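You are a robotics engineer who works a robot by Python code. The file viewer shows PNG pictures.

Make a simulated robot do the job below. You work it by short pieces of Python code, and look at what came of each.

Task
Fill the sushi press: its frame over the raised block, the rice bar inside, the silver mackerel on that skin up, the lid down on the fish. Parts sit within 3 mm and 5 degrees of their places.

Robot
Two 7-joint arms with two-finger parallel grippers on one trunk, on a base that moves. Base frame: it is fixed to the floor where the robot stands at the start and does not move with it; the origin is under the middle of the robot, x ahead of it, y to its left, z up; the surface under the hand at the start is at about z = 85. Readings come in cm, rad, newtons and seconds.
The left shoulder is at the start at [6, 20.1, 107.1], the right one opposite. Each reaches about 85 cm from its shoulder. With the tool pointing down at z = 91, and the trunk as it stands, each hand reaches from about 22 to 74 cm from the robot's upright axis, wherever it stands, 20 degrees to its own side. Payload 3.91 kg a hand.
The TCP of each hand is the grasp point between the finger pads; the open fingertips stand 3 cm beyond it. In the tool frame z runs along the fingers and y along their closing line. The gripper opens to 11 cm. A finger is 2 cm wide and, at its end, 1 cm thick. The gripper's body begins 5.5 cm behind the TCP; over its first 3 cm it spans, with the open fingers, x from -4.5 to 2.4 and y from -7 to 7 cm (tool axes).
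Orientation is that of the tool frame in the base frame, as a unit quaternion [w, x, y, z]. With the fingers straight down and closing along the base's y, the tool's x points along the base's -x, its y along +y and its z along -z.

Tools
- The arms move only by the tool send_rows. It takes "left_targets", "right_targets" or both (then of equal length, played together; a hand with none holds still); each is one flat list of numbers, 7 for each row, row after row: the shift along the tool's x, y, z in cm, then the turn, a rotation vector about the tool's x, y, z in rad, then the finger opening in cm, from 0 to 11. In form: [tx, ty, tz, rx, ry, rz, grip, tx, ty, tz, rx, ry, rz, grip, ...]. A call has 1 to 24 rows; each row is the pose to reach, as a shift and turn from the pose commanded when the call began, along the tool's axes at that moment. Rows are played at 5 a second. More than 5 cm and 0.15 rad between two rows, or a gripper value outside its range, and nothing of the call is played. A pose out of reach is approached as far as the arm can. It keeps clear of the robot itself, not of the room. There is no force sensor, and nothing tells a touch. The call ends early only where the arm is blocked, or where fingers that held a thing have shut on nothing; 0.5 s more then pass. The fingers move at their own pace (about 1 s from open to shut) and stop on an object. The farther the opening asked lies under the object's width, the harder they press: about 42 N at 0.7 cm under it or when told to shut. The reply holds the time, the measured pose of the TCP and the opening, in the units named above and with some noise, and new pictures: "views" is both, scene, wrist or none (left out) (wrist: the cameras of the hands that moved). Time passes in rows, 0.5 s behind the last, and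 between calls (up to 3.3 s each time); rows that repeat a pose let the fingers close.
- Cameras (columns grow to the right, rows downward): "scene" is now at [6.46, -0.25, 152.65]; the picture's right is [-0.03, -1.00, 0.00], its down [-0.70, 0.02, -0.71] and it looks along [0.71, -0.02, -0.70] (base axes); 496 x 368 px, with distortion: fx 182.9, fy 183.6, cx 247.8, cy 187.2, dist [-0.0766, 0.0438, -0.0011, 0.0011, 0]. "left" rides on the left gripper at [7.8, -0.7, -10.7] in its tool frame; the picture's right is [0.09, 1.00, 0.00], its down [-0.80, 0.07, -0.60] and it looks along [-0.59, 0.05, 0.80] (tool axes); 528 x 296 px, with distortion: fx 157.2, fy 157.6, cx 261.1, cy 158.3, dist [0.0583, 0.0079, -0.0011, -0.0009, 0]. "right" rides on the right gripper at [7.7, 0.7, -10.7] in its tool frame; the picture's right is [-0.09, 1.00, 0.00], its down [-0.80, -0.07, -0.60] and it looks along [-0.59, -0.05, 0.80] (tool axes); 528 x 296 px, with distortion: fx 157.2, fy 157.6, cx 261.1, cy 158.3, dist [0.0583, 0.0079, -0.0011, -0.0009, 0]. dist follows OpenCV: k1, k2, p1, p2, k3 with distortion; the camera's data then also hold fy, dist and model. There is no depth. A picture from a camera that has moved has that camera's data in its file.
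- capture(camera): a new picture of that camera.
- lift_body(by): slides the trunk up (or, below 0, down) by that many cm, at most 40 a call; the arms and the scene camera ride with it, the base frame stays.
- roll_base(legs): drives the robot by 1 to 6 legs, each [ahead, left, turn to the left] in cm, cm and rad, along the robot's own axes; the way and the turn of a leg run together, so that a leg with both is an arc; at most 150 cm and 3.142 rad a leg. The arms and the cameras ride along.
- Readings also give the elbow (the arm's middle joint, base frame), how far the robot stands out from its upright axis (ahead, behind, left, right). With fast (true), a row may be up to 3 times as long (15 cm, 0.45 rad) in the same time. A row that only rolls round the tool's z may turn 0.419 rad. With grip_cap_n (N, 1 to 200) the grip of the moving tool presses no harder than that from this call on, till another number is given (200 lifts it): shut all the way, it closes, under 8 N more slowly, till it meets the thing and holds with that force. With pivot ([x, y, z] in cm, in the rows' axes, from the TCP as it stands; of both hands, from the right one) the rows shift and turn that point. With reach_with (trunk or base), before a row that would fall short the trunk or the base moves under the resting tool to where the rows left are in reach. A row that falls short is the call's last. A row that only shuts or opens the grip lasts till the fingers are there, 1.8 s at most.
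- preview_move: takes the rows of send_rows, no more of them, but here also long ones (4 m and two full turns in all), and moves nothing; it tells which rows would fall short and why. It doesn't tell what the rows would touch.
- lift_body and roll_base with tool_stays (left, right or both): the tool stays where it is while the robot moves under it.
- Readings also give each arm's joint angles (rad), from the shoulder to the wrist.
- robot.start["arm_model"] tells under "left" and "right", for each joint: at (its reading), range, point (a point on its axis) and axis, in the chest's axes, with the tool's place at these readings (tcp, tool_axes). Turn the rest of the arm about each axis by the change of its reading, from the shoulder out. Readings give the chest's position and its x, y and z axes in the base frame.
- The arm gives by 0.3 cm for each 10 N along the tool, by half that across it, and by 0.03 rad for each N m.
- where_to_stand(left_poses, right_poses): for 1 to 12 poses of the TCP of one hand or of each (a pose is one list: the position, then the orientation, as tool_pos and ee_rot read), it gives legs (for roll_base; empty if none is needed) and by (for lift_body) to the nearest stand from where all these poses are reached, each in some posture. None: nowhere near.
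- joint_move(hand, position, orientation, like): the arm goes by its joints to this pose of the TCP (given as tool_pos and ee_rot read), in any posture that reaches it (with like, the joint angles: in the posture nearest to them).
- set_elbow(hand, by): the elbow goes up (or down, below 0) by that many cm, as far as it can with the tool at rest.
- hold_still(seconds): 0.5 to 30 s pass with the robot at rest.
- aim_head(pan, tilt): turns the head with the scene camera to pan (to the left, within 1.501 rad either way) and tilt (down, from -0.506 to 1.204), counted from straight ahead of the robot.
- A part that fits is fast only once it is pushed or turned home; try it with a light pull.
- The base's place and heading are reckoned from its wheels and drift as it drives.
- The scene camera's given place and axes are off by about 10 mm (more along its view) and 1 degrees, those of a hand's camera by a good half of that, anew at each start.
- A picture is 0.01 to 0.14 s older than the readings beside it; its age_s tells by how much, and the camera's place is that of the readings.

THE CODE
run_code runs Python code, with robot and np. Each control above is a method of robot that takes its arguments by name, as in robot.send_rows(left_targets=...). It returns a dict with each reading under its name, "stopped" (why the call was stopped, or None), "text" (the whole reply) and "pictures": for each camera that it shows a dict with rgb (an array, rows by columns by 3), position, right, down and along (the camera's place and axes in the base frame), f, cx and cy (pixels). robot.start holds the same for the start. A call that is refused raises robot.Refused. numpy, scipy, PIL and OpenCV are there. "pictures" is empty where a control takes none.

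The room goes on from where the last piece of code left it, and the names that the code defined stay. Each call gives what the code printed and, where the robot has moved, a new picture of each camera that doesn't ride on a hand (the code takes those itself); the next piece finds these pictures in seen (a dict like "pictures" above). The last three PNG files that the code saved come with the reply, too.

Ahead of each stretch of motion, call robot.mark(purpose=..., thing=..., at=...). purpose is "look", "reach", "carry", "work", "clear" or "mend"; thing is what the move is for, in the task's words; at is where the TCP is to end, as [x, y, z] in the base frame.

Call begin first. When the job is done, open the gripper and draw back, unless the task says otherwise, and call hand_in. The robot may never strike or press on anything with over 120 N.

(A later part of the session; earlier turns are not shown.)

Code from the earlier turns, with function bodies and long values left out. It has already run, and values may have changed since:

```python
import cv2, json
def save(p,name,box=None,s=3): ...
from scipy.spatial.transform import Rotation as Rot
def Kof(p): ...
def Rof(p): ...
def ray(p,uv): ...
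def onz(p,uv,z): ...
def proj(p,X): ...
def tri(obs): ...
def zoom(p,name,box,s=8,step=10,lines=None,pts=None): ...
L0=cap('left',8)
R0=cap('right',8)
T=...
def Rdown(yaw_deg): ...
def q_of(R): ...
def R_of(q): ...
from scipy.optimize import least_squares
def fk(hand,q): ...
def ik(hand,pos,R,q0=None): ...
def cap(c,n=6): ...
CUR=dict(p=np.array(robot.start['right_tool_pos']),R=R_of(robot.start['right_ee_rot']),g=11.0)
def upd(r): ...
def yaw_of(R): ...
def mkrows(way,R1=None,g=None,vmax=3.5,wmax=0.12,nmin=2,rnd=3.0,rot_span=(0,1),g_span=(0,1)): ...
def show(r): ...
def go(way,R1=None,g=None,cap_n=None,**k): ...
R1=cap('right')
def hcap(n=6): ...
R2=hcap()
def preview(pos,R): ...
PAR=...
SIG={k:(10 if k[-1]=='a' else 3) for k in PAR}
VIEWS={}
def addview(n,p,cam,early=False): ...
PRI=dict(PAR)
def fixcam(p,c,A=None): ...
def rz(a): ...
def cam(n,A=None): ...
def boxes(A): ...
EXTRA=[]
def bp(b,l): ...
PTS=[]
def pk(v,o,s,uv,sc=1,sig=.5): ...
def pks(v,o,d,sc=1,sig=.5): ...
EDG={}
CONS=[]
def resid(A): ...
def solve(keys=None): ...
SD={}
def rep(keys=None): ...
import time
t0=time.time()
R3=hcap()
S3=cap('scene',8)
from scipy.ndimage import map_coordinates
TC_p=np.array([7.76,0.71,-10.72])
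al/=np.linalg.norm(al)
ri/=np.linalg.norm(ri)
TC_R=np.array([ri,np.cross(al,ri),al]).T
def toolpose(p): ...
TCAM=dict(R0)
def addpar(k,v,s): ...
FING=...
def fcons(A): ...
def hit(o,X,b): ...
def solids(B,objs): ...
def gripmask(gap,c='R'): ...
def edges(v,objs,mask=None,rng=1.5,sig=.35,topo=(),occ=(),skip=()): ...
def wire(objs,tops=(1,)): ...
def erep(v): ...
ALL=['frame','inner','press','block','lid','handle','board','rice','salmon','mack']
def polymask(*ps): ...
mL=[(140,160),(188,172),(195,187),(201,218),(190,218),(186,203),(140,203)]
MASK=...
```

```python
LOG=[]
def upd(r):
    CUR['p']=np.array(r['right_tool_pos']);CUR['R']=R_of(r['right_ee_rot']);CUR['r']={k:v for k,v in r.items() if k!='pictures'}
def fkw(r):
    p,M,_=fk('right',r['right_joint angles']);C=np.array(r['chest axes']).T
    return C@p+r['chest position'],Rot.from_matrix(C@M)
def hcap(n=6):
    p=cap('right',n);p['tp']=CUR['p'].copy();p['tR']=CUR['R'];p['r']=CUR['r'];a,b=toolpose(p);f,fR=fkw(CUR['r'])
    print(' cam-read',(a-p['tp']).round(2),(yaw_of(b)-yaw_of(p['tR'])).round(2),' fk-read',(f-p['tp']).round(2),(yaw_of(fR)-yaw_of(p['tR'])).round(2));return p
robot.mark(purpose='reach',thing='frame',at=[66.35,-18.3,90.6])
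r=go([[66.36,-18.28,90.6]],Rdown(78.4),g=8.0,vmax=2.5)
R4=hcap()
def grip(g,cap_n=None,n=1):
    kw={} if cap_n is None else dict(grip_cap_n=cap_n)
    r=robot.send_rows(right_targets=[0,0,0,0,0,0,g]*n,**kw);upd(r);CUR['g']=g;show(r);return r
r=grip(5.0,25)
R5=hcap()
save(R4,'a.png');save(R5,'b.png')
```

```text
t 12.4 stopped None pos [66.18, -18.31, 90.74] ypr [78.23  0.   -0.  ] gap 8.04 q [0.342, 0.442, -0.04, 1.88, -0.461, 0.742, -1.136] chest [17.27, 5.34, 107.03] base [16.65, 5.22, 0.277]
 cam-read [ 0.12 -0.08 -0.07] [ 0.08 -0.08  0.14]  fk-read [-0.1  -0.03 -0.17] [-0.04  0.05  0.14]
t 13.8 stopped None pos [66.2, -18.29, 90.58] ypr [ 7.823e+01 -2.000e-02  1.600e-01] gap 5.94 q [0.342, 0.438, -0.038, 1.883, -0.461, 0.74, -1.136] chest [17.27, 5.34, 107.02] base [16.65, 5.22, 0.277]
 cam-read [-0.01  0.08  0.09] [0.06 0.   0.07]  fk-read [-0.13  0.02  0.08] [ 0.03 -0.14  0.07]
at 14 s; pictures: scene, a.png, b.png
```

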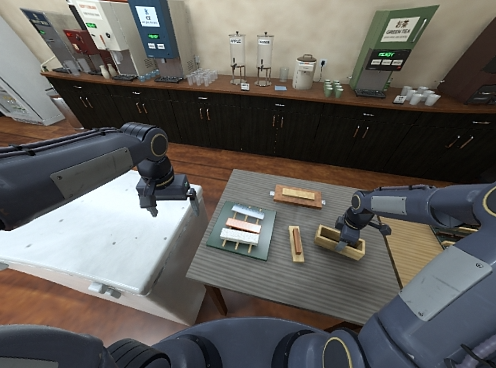

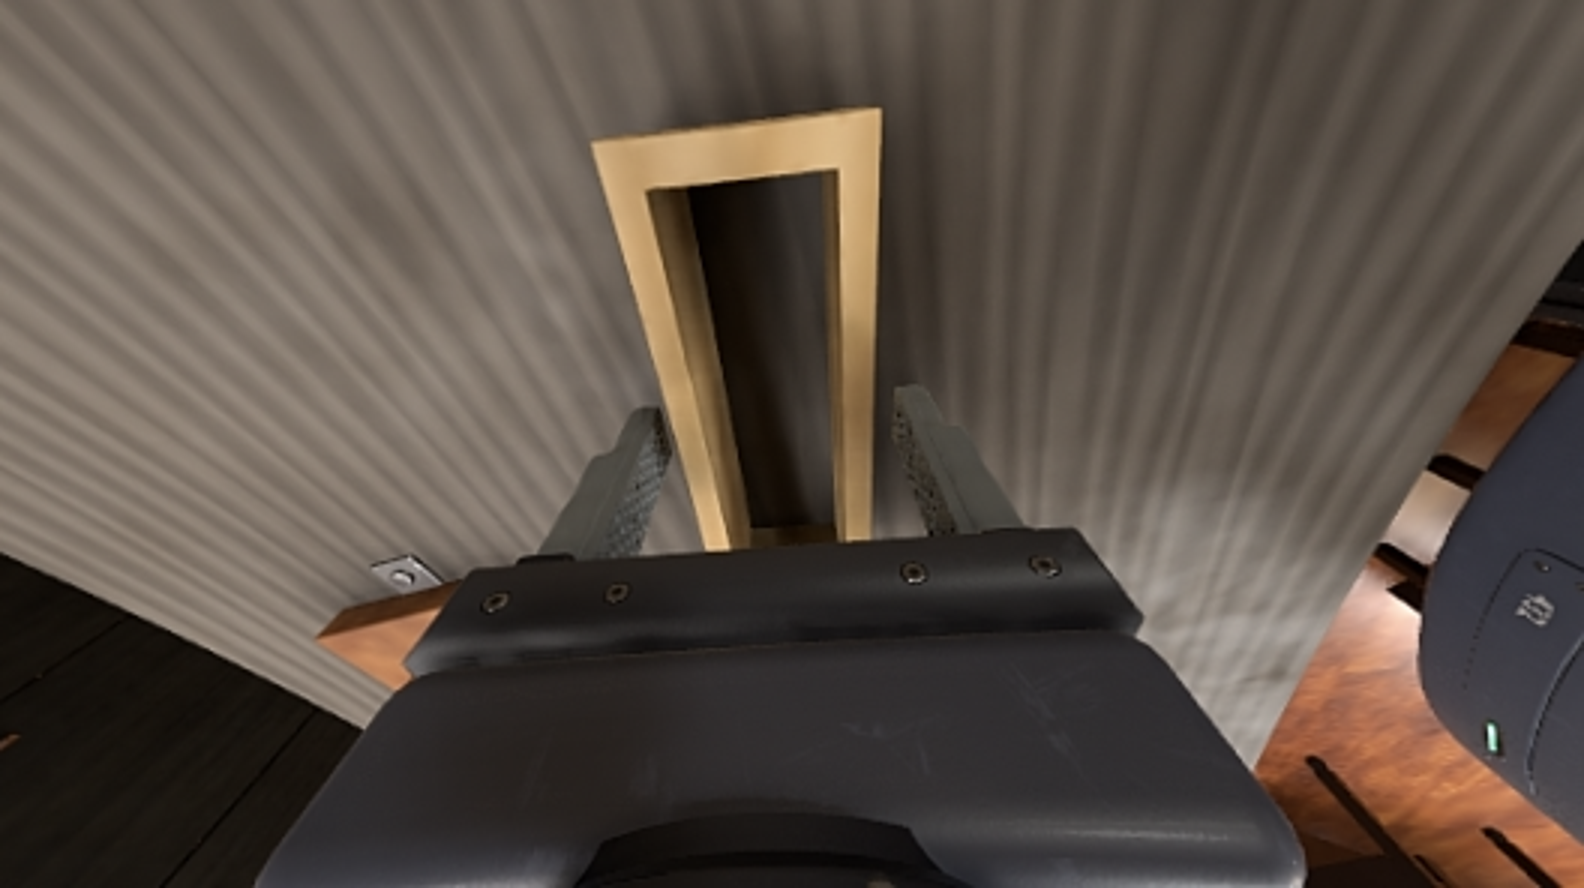

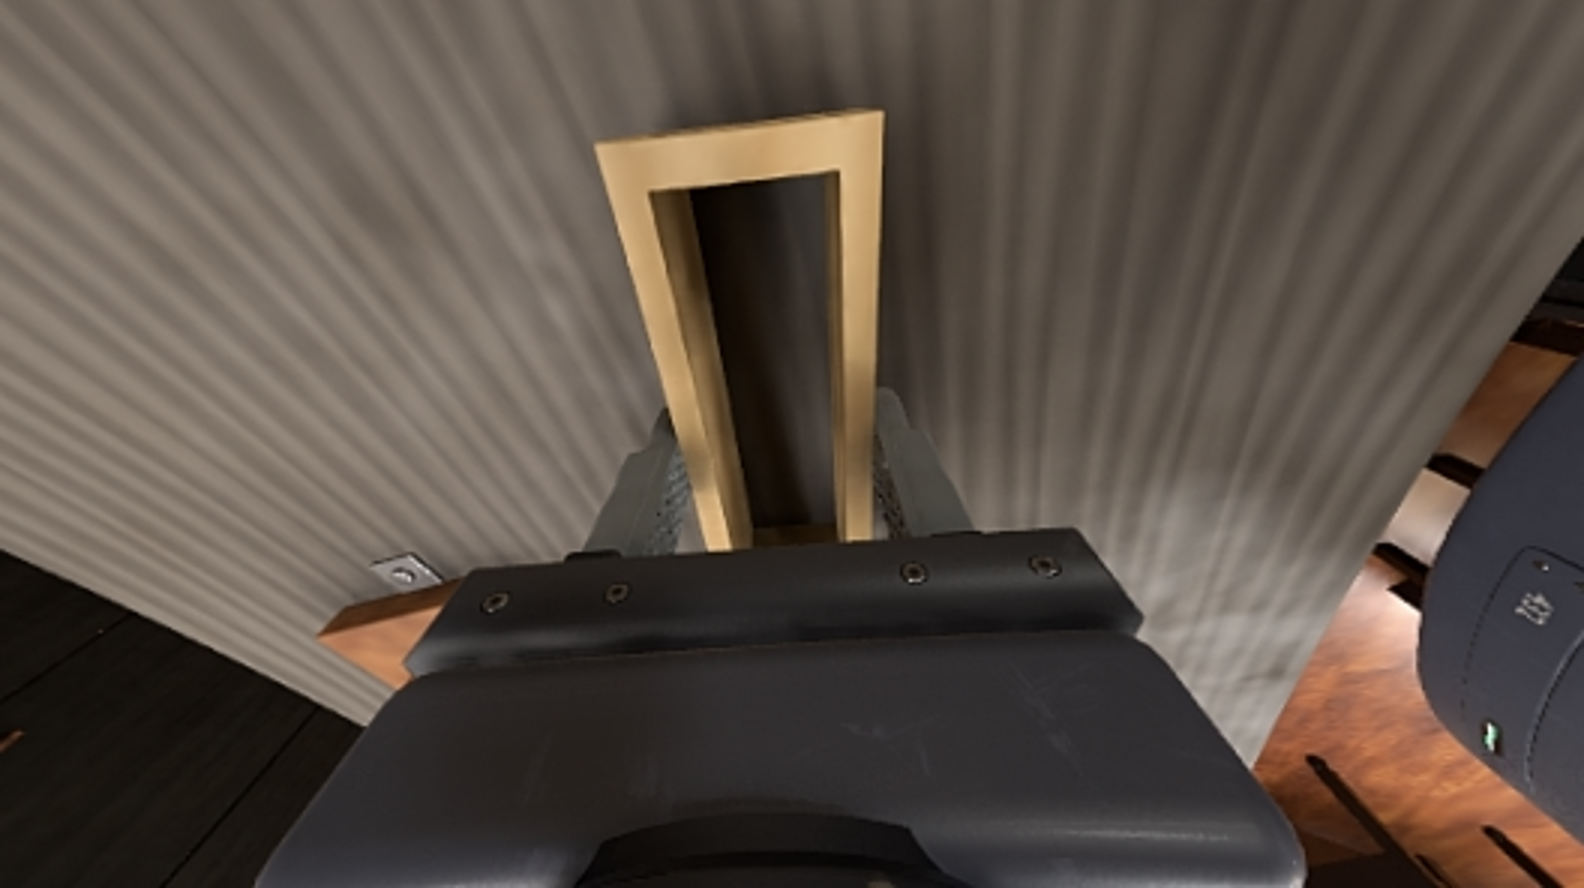

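```python
robot.mark(purpose='carry',thing='frame',at=[87.5,-1.7,92.5])
r=go([[66.4,-18.2,97],[87.5,-1.65,97],[87.5,-1.65,94.9]],Rdown(90.8),rot_span=(.15,.9))
R6=hcap();S6=cap('scene',8)
save(R6,'a.png')
def blend(p):
    a,b=toolpose(p);a=(a+p['tp'])/2;b=Rot.concatenate([b,p['tR']]).mean();M=b.as_matrix()@TC_R
    q=dict(p);q.update(position=a+b.apply(TC_p),right=M[:,0],down=M[:,1],along=M[:,2]);return q
def addR(n,p,early=False):
    addview(n,blend(p),'R',early)
    for i in range(6): SIG[f'{n}_{i}']=.06 if i<3 else .0012
for n in['R0','R1']: addR(n,globals()[n],True)
for n in['R2','R3','R4','R6']: addR(n,globals()[n])
zoom(cam('R6'),'b.png',(160,10,340,200),7,lines=wire(['press','block']))
```

```text
t 16.0 stopped stopped in row 10 (right hand): the held thing left the tool; the commanded pose is now the measured one pos [81.27, -6.62, 97.04] ypr [87.57 -0.24 -0.09] gap 4.97 q [0.127, 0.763, 0.072, 1.189, -0.433, 1.192, -1.168] chest [17.47, 5.47, 107.17] base [16.65, 5.22, 0.277]
 cam-read [-0.11  0.04 -0.09] [ 0.07 -0.03  0.06]  fk-read [-0.09  0.07  0.13] [ 0.05 -0.    0.03]
at 16 s; pictures: scene, a.png, b.png
```

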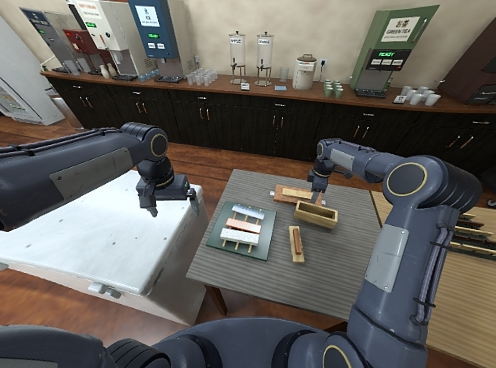

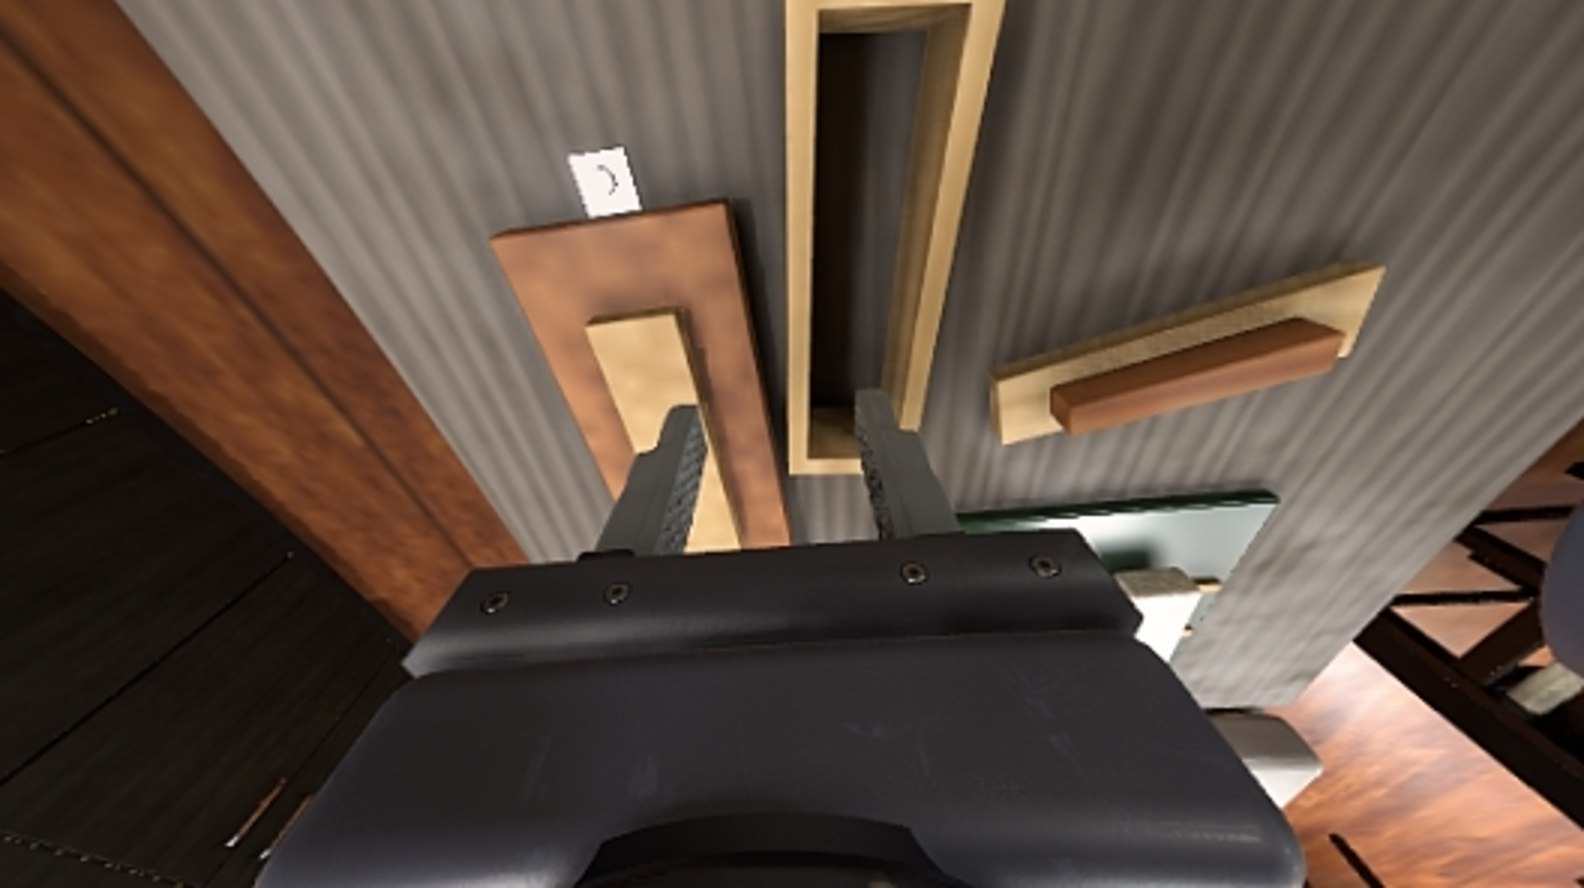

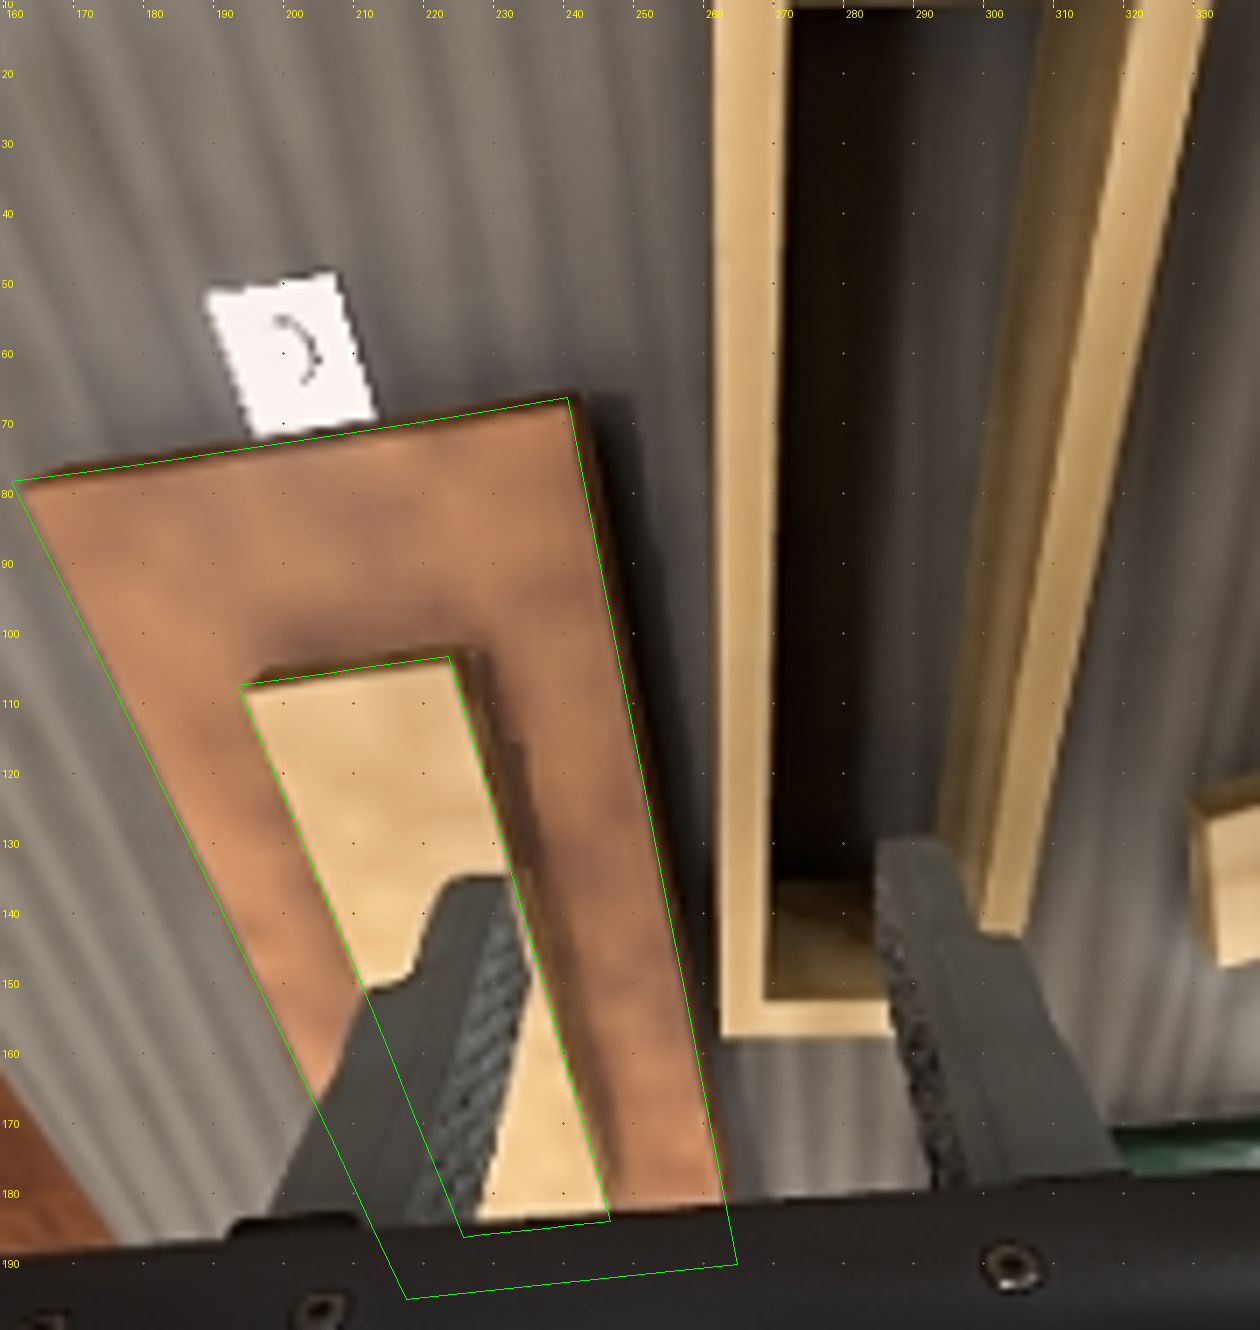

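```python
c6=cam('R6');zr=PAR['zt']+PAR['fH']
a=onz(c6,(262.5,157.7),zr);b=onz(c6,(261.5,20),zr);print(a,b,np.degrees(np.arctan2(*(a-b)[1::-1])))
ang=np.degrees(np.arctan2(*(a-b)[1::-1]));ctr=a-rz(ang)@[PAR['fL']/2,-PAR['fW']/2,0]
addpar('f2x',ctr[0],2);addpar('f2y',ctr[1],2);addpar('f2a',ang,5)
def ex2(A,B):
    for n,t in(('frame2',0),('inner2',A['ft'])): B[n]=(np.array([A['f2x'],A['f2y'],A['zt']]),rz(A['f2a']),np.array([A['fL']/2-t,A['fW']/2-t,A['fH']]))
EXTRA[:]=[ex2]
addview('S6',S6,'S')
pks('R6','press',{'--':(162.8,79.3),'-+':(240.8,67.6)},1,1);pks('R6','block',{'--':(194.3,108.3),'-+':(224,104)},1,1)
pks('R6','frame2',{'+-':(262.5,157.7)},1,1);pks('R6','inner2',{'--':(819,12),'-+':(971,4)},3,1)
edges('R4',ALL,gripmask(8));solve()
ALL2=['frame2','inner2']+ALL[2:]
for it in range(2):
    edges('R4',ALL,gripmask(8));edges('R6',ALL2,gripmask(5));edges('S6',ALL2,polymask([(308,150),(340,150),(330,195),(318,205),(308,203)]));solve()
rep();erep('R6');erep('R4');rep([f'{v}_{i}' for v in('R2','R3','R4','R6') for i in range(6)])
zoom(cam('R6'),'a.png',(150,0,470,215),5,lines=wire(ALL2));zoom(cam('S6'),'b.png',(200,175,375,270),10,lines=wire(ALL2))
print(CUR['r']['text'])
```

```text
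[81.51229205 -1.33093206 89.8967508 ] [ 79.6856476  -16.15012094  89.8967508 ] 82.97304655123284
rms 0.28 5829
rms 0.28 7617
rms 0.29 7620
zt=84.88±0.11  fx=66.33±0.04  fy=-18.28±0.05  fa=78.55±0.14  fL=16.73±0.04  fW=5.97±0.02  fH=5.15±0.03  ft=0.88±0.01  px=87.41±0.07  py=-1.66±0.08  pa=90.90±0.19  pL=21.90±0.07  pW=9.89±0.04  pH=1.89±0.03  bL=14.86±0.06  bW=4.02±0.03  bH=1.24±0.03  lx=62.89±0.05  ly=-2.54±0.06  la=11.15±0.18  lL=14.85±0.05  lW=4.09±0.03  lH=1.44±0.03  hL=9.93±0.04  hW=1.72±0.03  hH=2.19±0.02  gx=65.08±0.08  gy=18.90±0.10  ga=88.86±0.17  gL=23.59±0.08  gW=22.39±0.08  gH=1.14±0.04  rodH=0.79±0.05  rx=59.36±0.08  ry=18.92±0.10  ra=92.78±0.25  rL=14.50±0.06  rW=3.80±0.04  rH=2.00±0.04  sx=64.96±0.11  sy=18.97±0.11  sa=88.10±0.43  mx=71.84±0.13  my=18.72±0.11  ma=83.22±0.83  mL=14.30±0.14  mW=3.46±0.13  mH=0.59±0.09  ox=0.13±0.09  oy=-0.02±0.12  oa=-0.07±0.08  S0=-0.0395±0.2277  S1=-0.1592±0.1856  S2=3.0387±0.2695  S3=-0.0166±0.0021  S4=0.0052±0.0028  S5=0.0003±0.0020  Sf=-0.0011±0.0028  L0=0.2491±0.1540  L1=-0.5954±0.1499  L2=0.3697±0.1752  L3=0.0074±0.0025  L4=-0.0139±0.0024  L5=0.0028±0.0022  Lf=0.0022±0.0026  R0=0.1153±0.0318  R1=-0.0084±0.0463  R2=-1.1975±0.1037  R3=-0.0011±0.0016  R4=0.0048±0.0016  R5=0.0034±0.0017  Rf=0.0014±0.0020  tw=1.00±0.02  tz=3.00±0.05  tg=0.02±0.05  wx=2.24±0.15  wz=-6.24±0.15  w1=2.54±0.07  w2=4.63±0.12  f2x=77.53±0.05  f2y=-9.37±0.06  f2a=83.00±0.16
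R6 frame2 v-1 n20 0.02; frame2 v+1 n112 -0.01; frame2 u+1 n16 -0.02; inner2 v-1 n137 0.01; inner2 v+1 n122 0.00; inner2 u+1 n9 0.10; inner2 v+0 n61 -0.11; inner2 u-0 n32 -0.03; inner2 u+0 n7 -0.02; press v-1 n69 0.13; press u-1 n4 -0.11; block v-1 n31 -0.12; block v+1 n19 -0.13; block u-1 n25 -0.01; block v+0 n3 0.12; block u-0 n23 -0.13; lid v-1 n130 -0.13; lid v+1 n22 -0.13; lid u-1 n27 0.12; lid u+1 n17 0.11; lid v-0 n99 -0.00; lid u+0 n13 -0.01; handle v-1 n90 0.13; handle v+1 n85 0.00; handle u-1 n4 -0.02; handle u+1 n5 -0.13; handle v-0 n81 -0.13; handle u+0 n4 -0.00; board v+1 n37 -0.02; board u-1 n43 -0.37; board u-0 n90 0.14; rice v+1 n5 -0.01; rice u-1 n5 0.13; rice u-0 n4 0.14
R4 frame v-1 n76 0.02; frame v+1 n100 0.11; frame u-1 n19 -0.15; inner v-1 n97 -0.12; inner v+1 n100 0.13; inner u-1 n51 0.12; inner v-0 n114 -0.10; inner v+0 n107 -0.23; inner u+0 n5 0.03; press v-1 n12 0.17; press u-1 n27 0.15; press u-0 n22 0.00
R2_0=-0.0275±0.0407  R2_1=-0.0186±0.0443  R2_2=0.0331±0.0438  R2_3=0.0008±0.0010  R2_4=0.0004±0.0009  R2_5=-0.0002±0.0009  R3_0=0.0018±0.0368  R3_1=0.0095±0.0382  R3_2=0.0300±0.0380  R3_3=0.0002±0.0011  R3_4=-0.0006±0.0010  R3_5=0.0011±0.0009  R4_0=0.0449±0.0357  R4_1=0.0433±0.0395  R4_2=-0.0901±0.0412  R4_3=0.0002±0.0011  R4_4=0.0008±0.0010  R4_5=-0.0000±0.0009  R6_0=-0.0150±0.0477  R6_1=-0.0661±0.0445  R6_2=0.0796±0.0381  R6_3=-0.0002±0.0010  R6_4=-0.0008±0.0010  R6_5=-0.0005±0.0009
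time_s: 16.0
left_tool_pos: [50.44, 34.8, 111.7]
left_ee_rot: [-0.001, -0.138, 0.99, 0.0]
left_finger_gap: 11.01
left_joint angles: [-0.278, 0.168, -0.009, 1.73, -0.344, 1.354, 0.363]
left_elbow: [20.08, 37.51, 138.66]
right_tool_pos: [81.27, -6.62, 97.04]
right_ee_rot: [0.001, -0.692, 0.722, -0.002]
right_finger_gap: 4.97
right_joint angles: [0.127, 0.763, 0.072, 1.189, -0.433, 1.192, -1.168]
right_elbow: [53.5, -16.76, 128.94]
right joints allow a turn about the tool's z of: [4.887, -2.094]
trunk travel left (down, up): [-51.5, 7.5]
robot x, y, heading: [16.65, 5.22, 0.277]
stands out: [64.5, 28.7, 37.1, 38.8]
chest position: [17.47, 5.47, 107.17]
chest axes: [[0.9623, 0.2718, -0.0024], [-0.2718, 0.9624, 0.0], [0.0023, 0.0006, 1.0]]
head pan, tilt: [-0.028, 0.777]
stopped in row 10 (right hand): the held thing left the tool; the commanded pose is now the measured one
at 16 s; pictures: a.png, b.png
```

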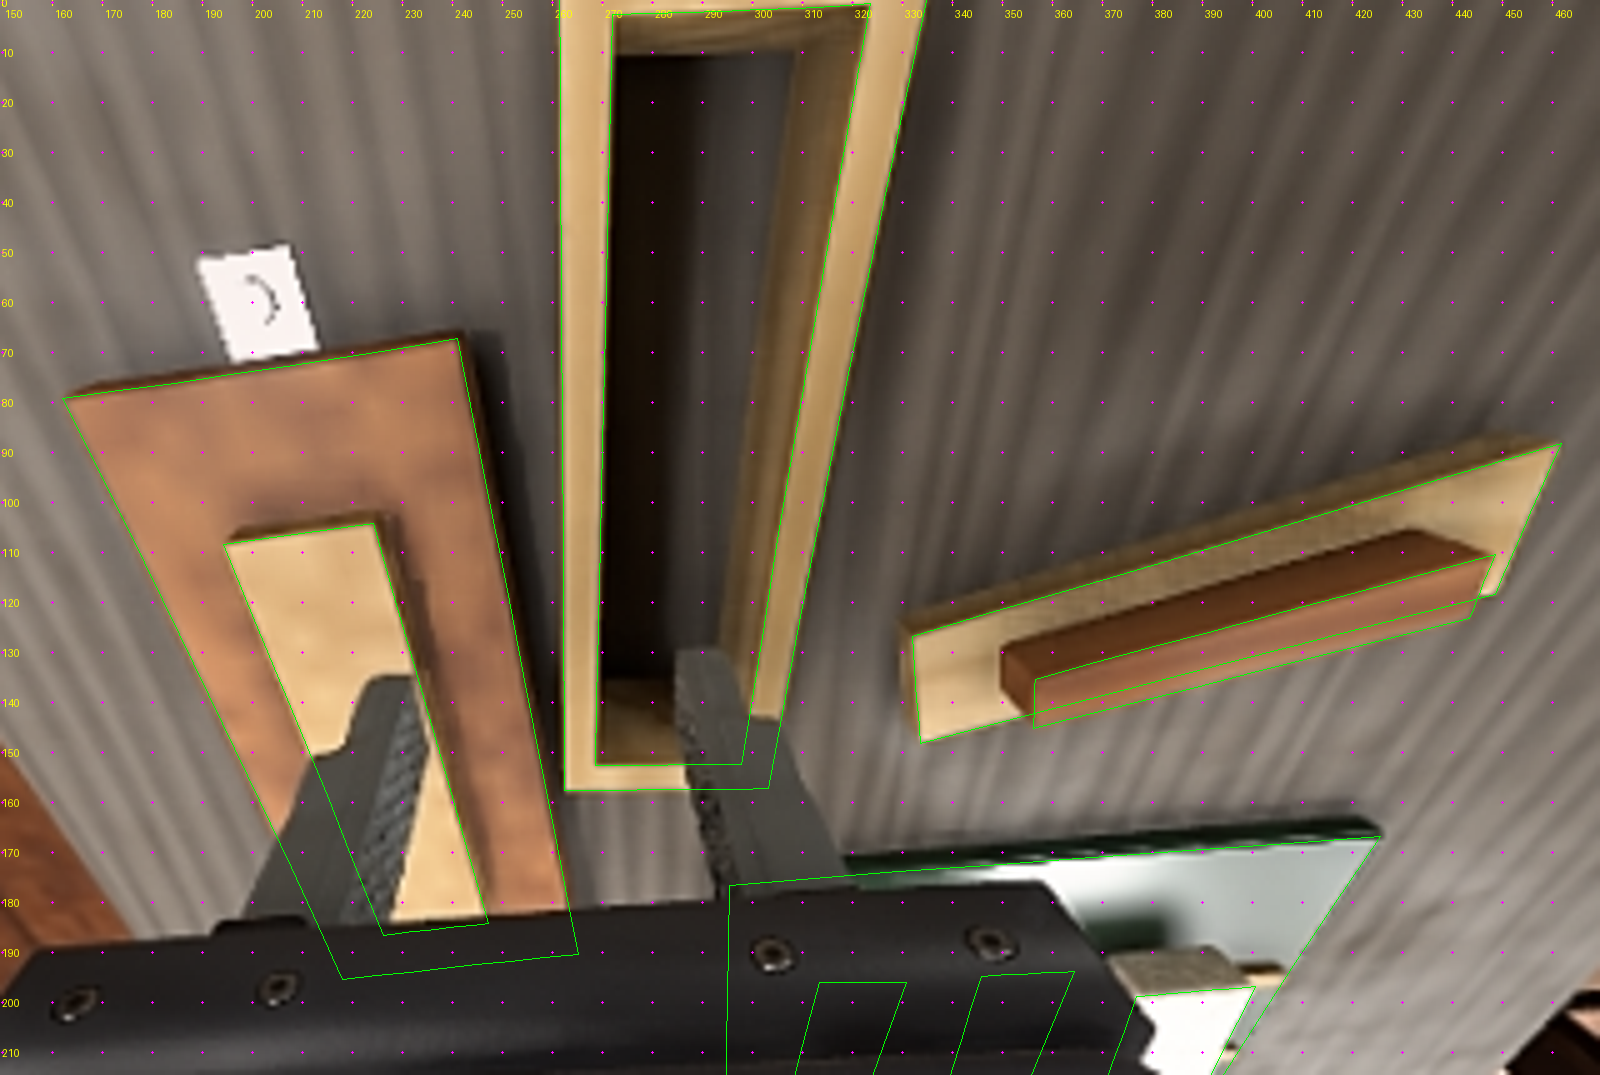

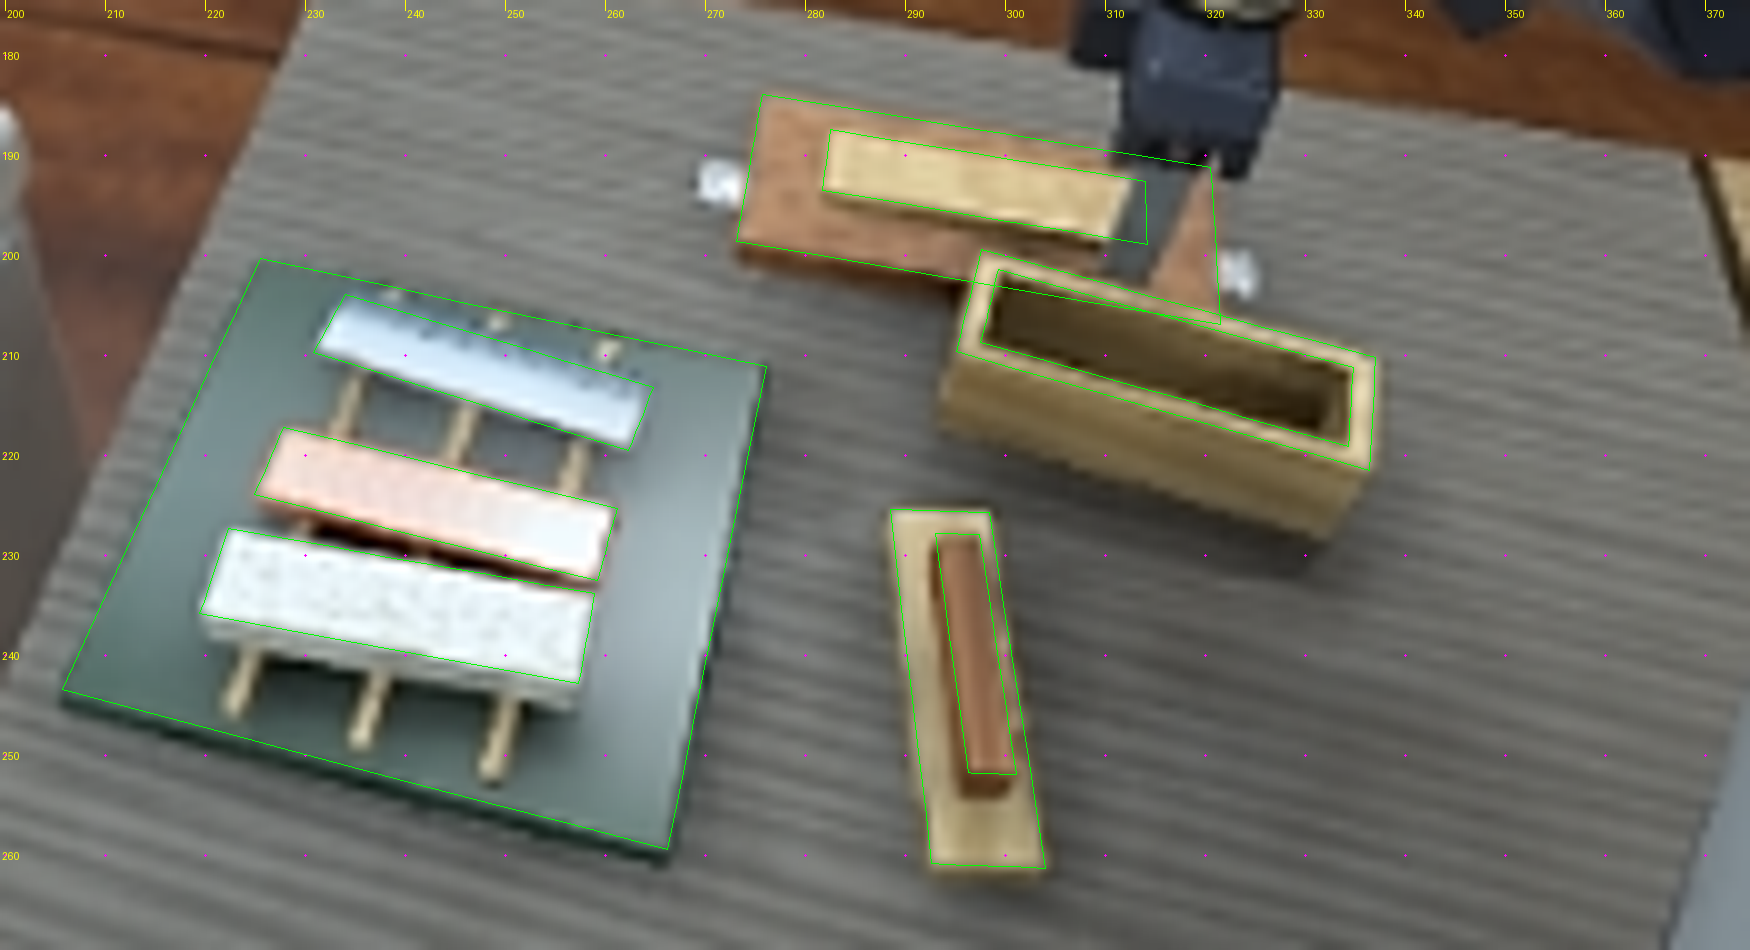

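```python
FING+= [(4.97,1,-1,(232.2,134.3),.4),(4.97,1,1,(284.5,129.7),.4)]
def rebase(p):  # best estimate of the present pose
    a,b=toolpose(p);CUR['p']=(a+p['tp'])/2;CUR['R']=Rot.concatenate([b,p['tR']]).mean()
rebase(R6)
robot.mark(purpose='mend',thing='frame',at=[77.53,-9.37,90.1])
r=go([[77.53,-9.37,96],[77.53,-9.37,90.1]],Rdown(83),g=8.0,vmax=1.8,rnd=1.5,rot_span=(0,.5),g_span=(0,.2))
R7=hcap()
r=grip(0,200)
R8=hcap()
save(R7,'a.png');save(R8,'b.png');print(r['text'])
```

```text
t 18.1 stopped None pos [77.51, -9.42, 90.06] ypr [83.19 -0.15 -0.17] gap 7.95 q [0.194, 0.747, 0.024, 1.433, -0.454, 0.944, -1.086] chest [17.43, 5.44, 107.17] base [16.65, 5.22, 0.277]
 cam-read [-0.04  0.04 -0.01] [ 0.05 -0.03  0.05]  fk-read [-0.05 -0.08  0.17] [-0.13 -0.08  0.06]
t 19.3 stopped None pos [77.47, -9.42, 90.06] ypr [ 8.287e+01 -8.000e-02 -9.000e-02] gap 5.92 q [0.194, 0.747, 0.024, 1.433, -0.452, 0.948, -1.084] chest [17.43, 5.44, 107.17] base [16.65, 5.22, 0.277]
 cam-read [-0.04  0.03 -0.01] [ 0.1   0.1  -0.03]  fk-read [-0.1  -0.08  0.17] [ 0.01  0.09 -0.02]
time_s: 19.3
left_tool_pos: [50.41, 34.77, 111.71]
left_ee_rot: [-0.001, -0.138, 0.99, 0.0]
left_finger_gap: 11.01
left_joint angles: [-0.278, 0.169, -0.009, 1.728, -0.344, 1.354, 0.361]
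left_elbow: [20.08, 37.51, 138.66]
right_tool_pos: [77.47, -9.42, 90.06]
right_ee_rot: [0.0, -0.662, 0.75, -0.001]
right_finger_gap: 5.92
right_joint angles: [0.194, 0.747, 0.024, 1.433, -0.452, 0.948, -1.084]
right_elbow: [53.54, -18.56, 128.96]
right joints allow a turn about the tool's z of: [5.061, -2.269]
trunk travel left (down, up): [-51.5, 7.5]
robot x, y, heading: [16.65, 5.22, 0.277]
stands out: [60.1, 28.7, 37.0, 40.2]
chest position: [17.43, 5.44, 107.17]
chest axes: [[0.9623, 0.2719, -0.002], [-0.2719, 0.9623, 0.0002], [0.002, 0.0003, 1.0]]
head pan, tilt: [-0.028, 0.777]
at 19 s; pictures: scene, a.png, b.png
```

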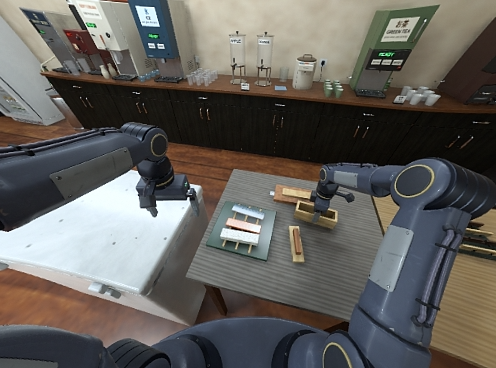

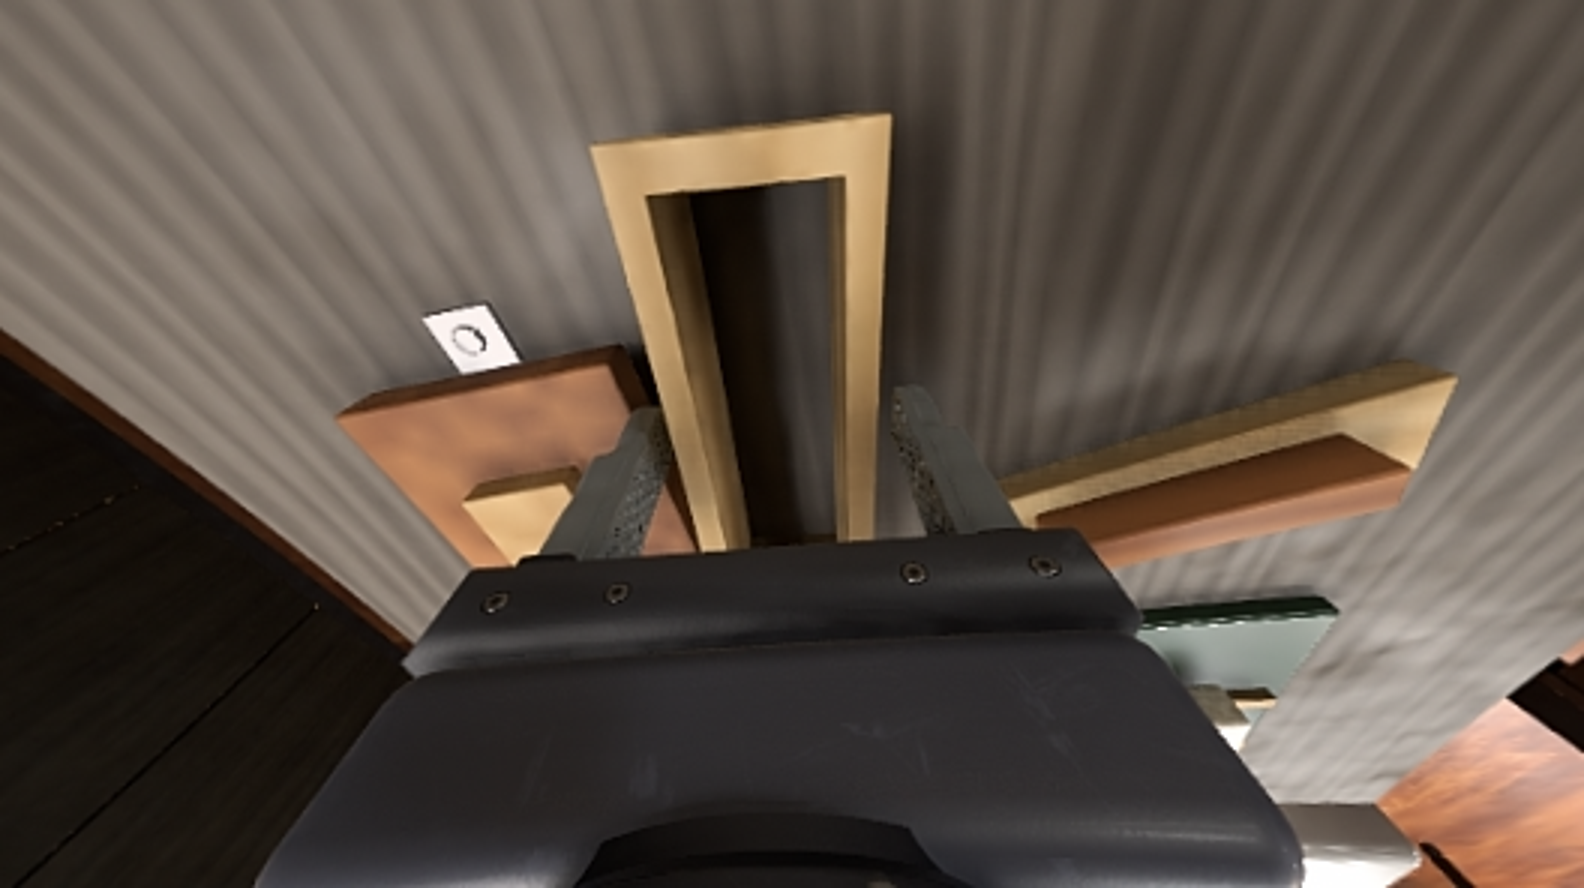

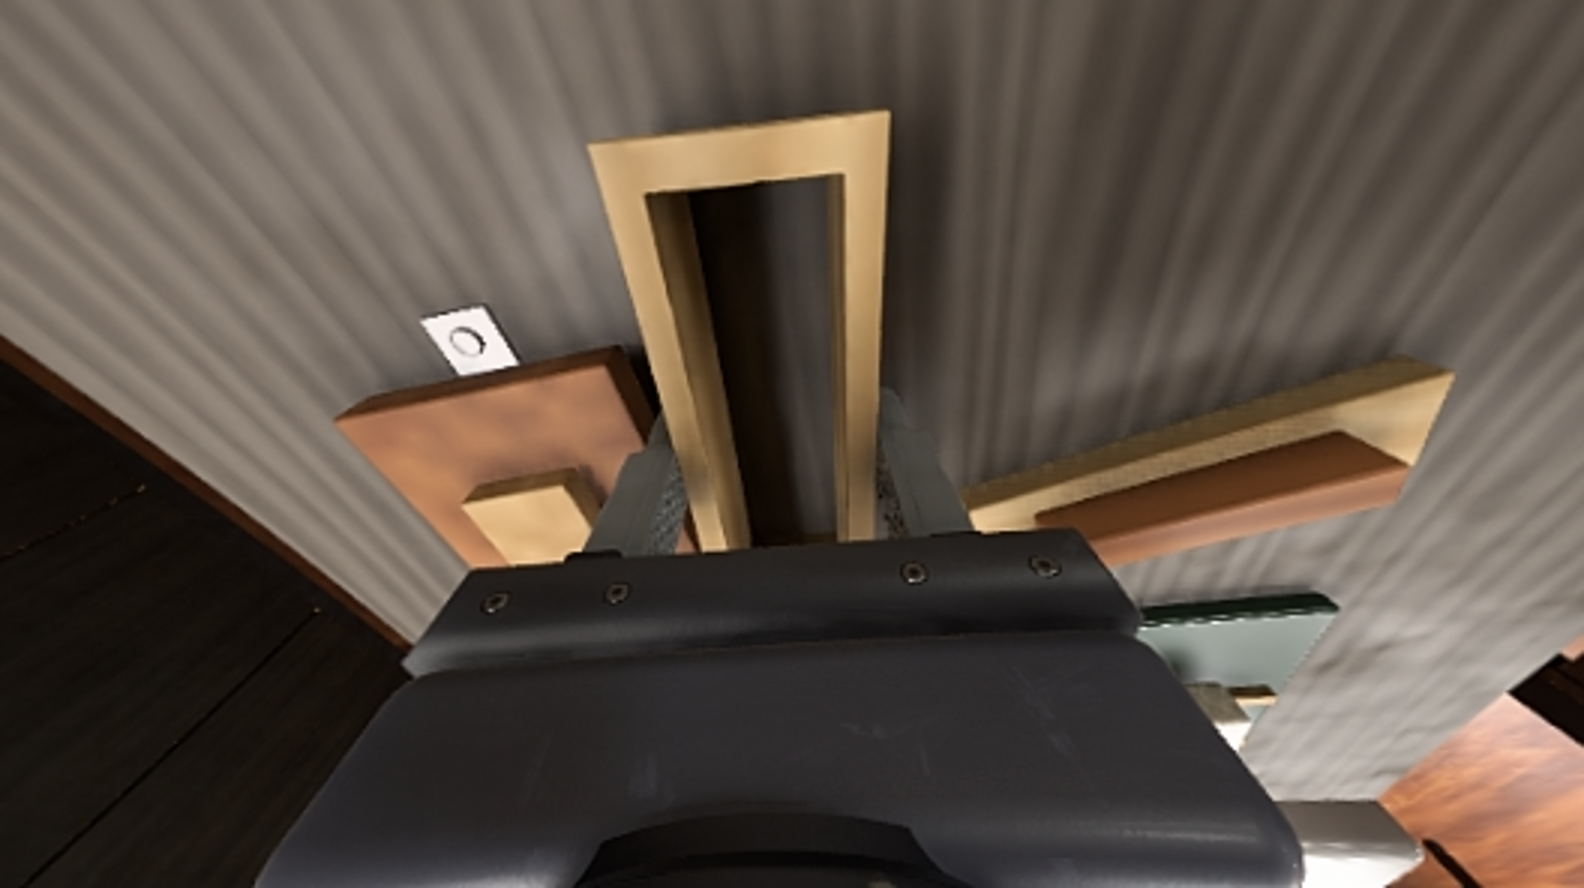

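```python
addR('R7',R7)
for it in range(2): edges('R7',ALL2,gripmask(8),rng=2 if it==0 else 1.5);solve()
rep(['zt','px','py','pa','pH','bH','bL','bW','fL','fW','fH','ft'])
rebase(R8)
robot.mark(purpose='carry',thing='frame',at=[87.4,-1.66,92.0])
r=go([[77.5,-9.4,94.8],[PAR['px'],PAR['py'],94.8],[PAR['px'],PAR['py'],93.9]],Rdown(PAR['pa']),vmax=2.0,rnd=1.3,rot_span=(.22,.9))
R9=hcap();S9=cap('scene',8);addR('R9',R9)
save(R9,'a.png')
zoom(cam('R9'),'b.png',(180,10,330,200),7,lines=wire(['press','block']))
```

```text
rms 0.29 9111
rms 0.28 9081
zt=84.91±0.11  px=87.42±0.06  py=-1.66±0.07  pa=90.79±0.16  pH=1.90±0.03  bH=1.22±0.02  bL=14.86±0.06  bW=4.02±0.03  fL=16.73±0.04  fW=5.96±0.02  fH=5.15±0.03  ft=0.88±0.01
t 22.1 stopped None pos [87.56, -1.64, 94.09] ypr [90.65  0.16 -0.  ] gap 5.92 q [0.077, 1.052, 0.082, 0.768, -0.435, 1.33, -1.236] chest [17.46, 5.46, 107.17] base [16.65, 5.22, 0.277]
 cam-read [-0.09 -0.01  0.02] [ 0.1 -0.1 -0. ]  fk-read [-0.11 -0.07  0.15] [-0.07 -0.27 -0.  ]
at 22 s; pictures: scene, a.png, b.png
```

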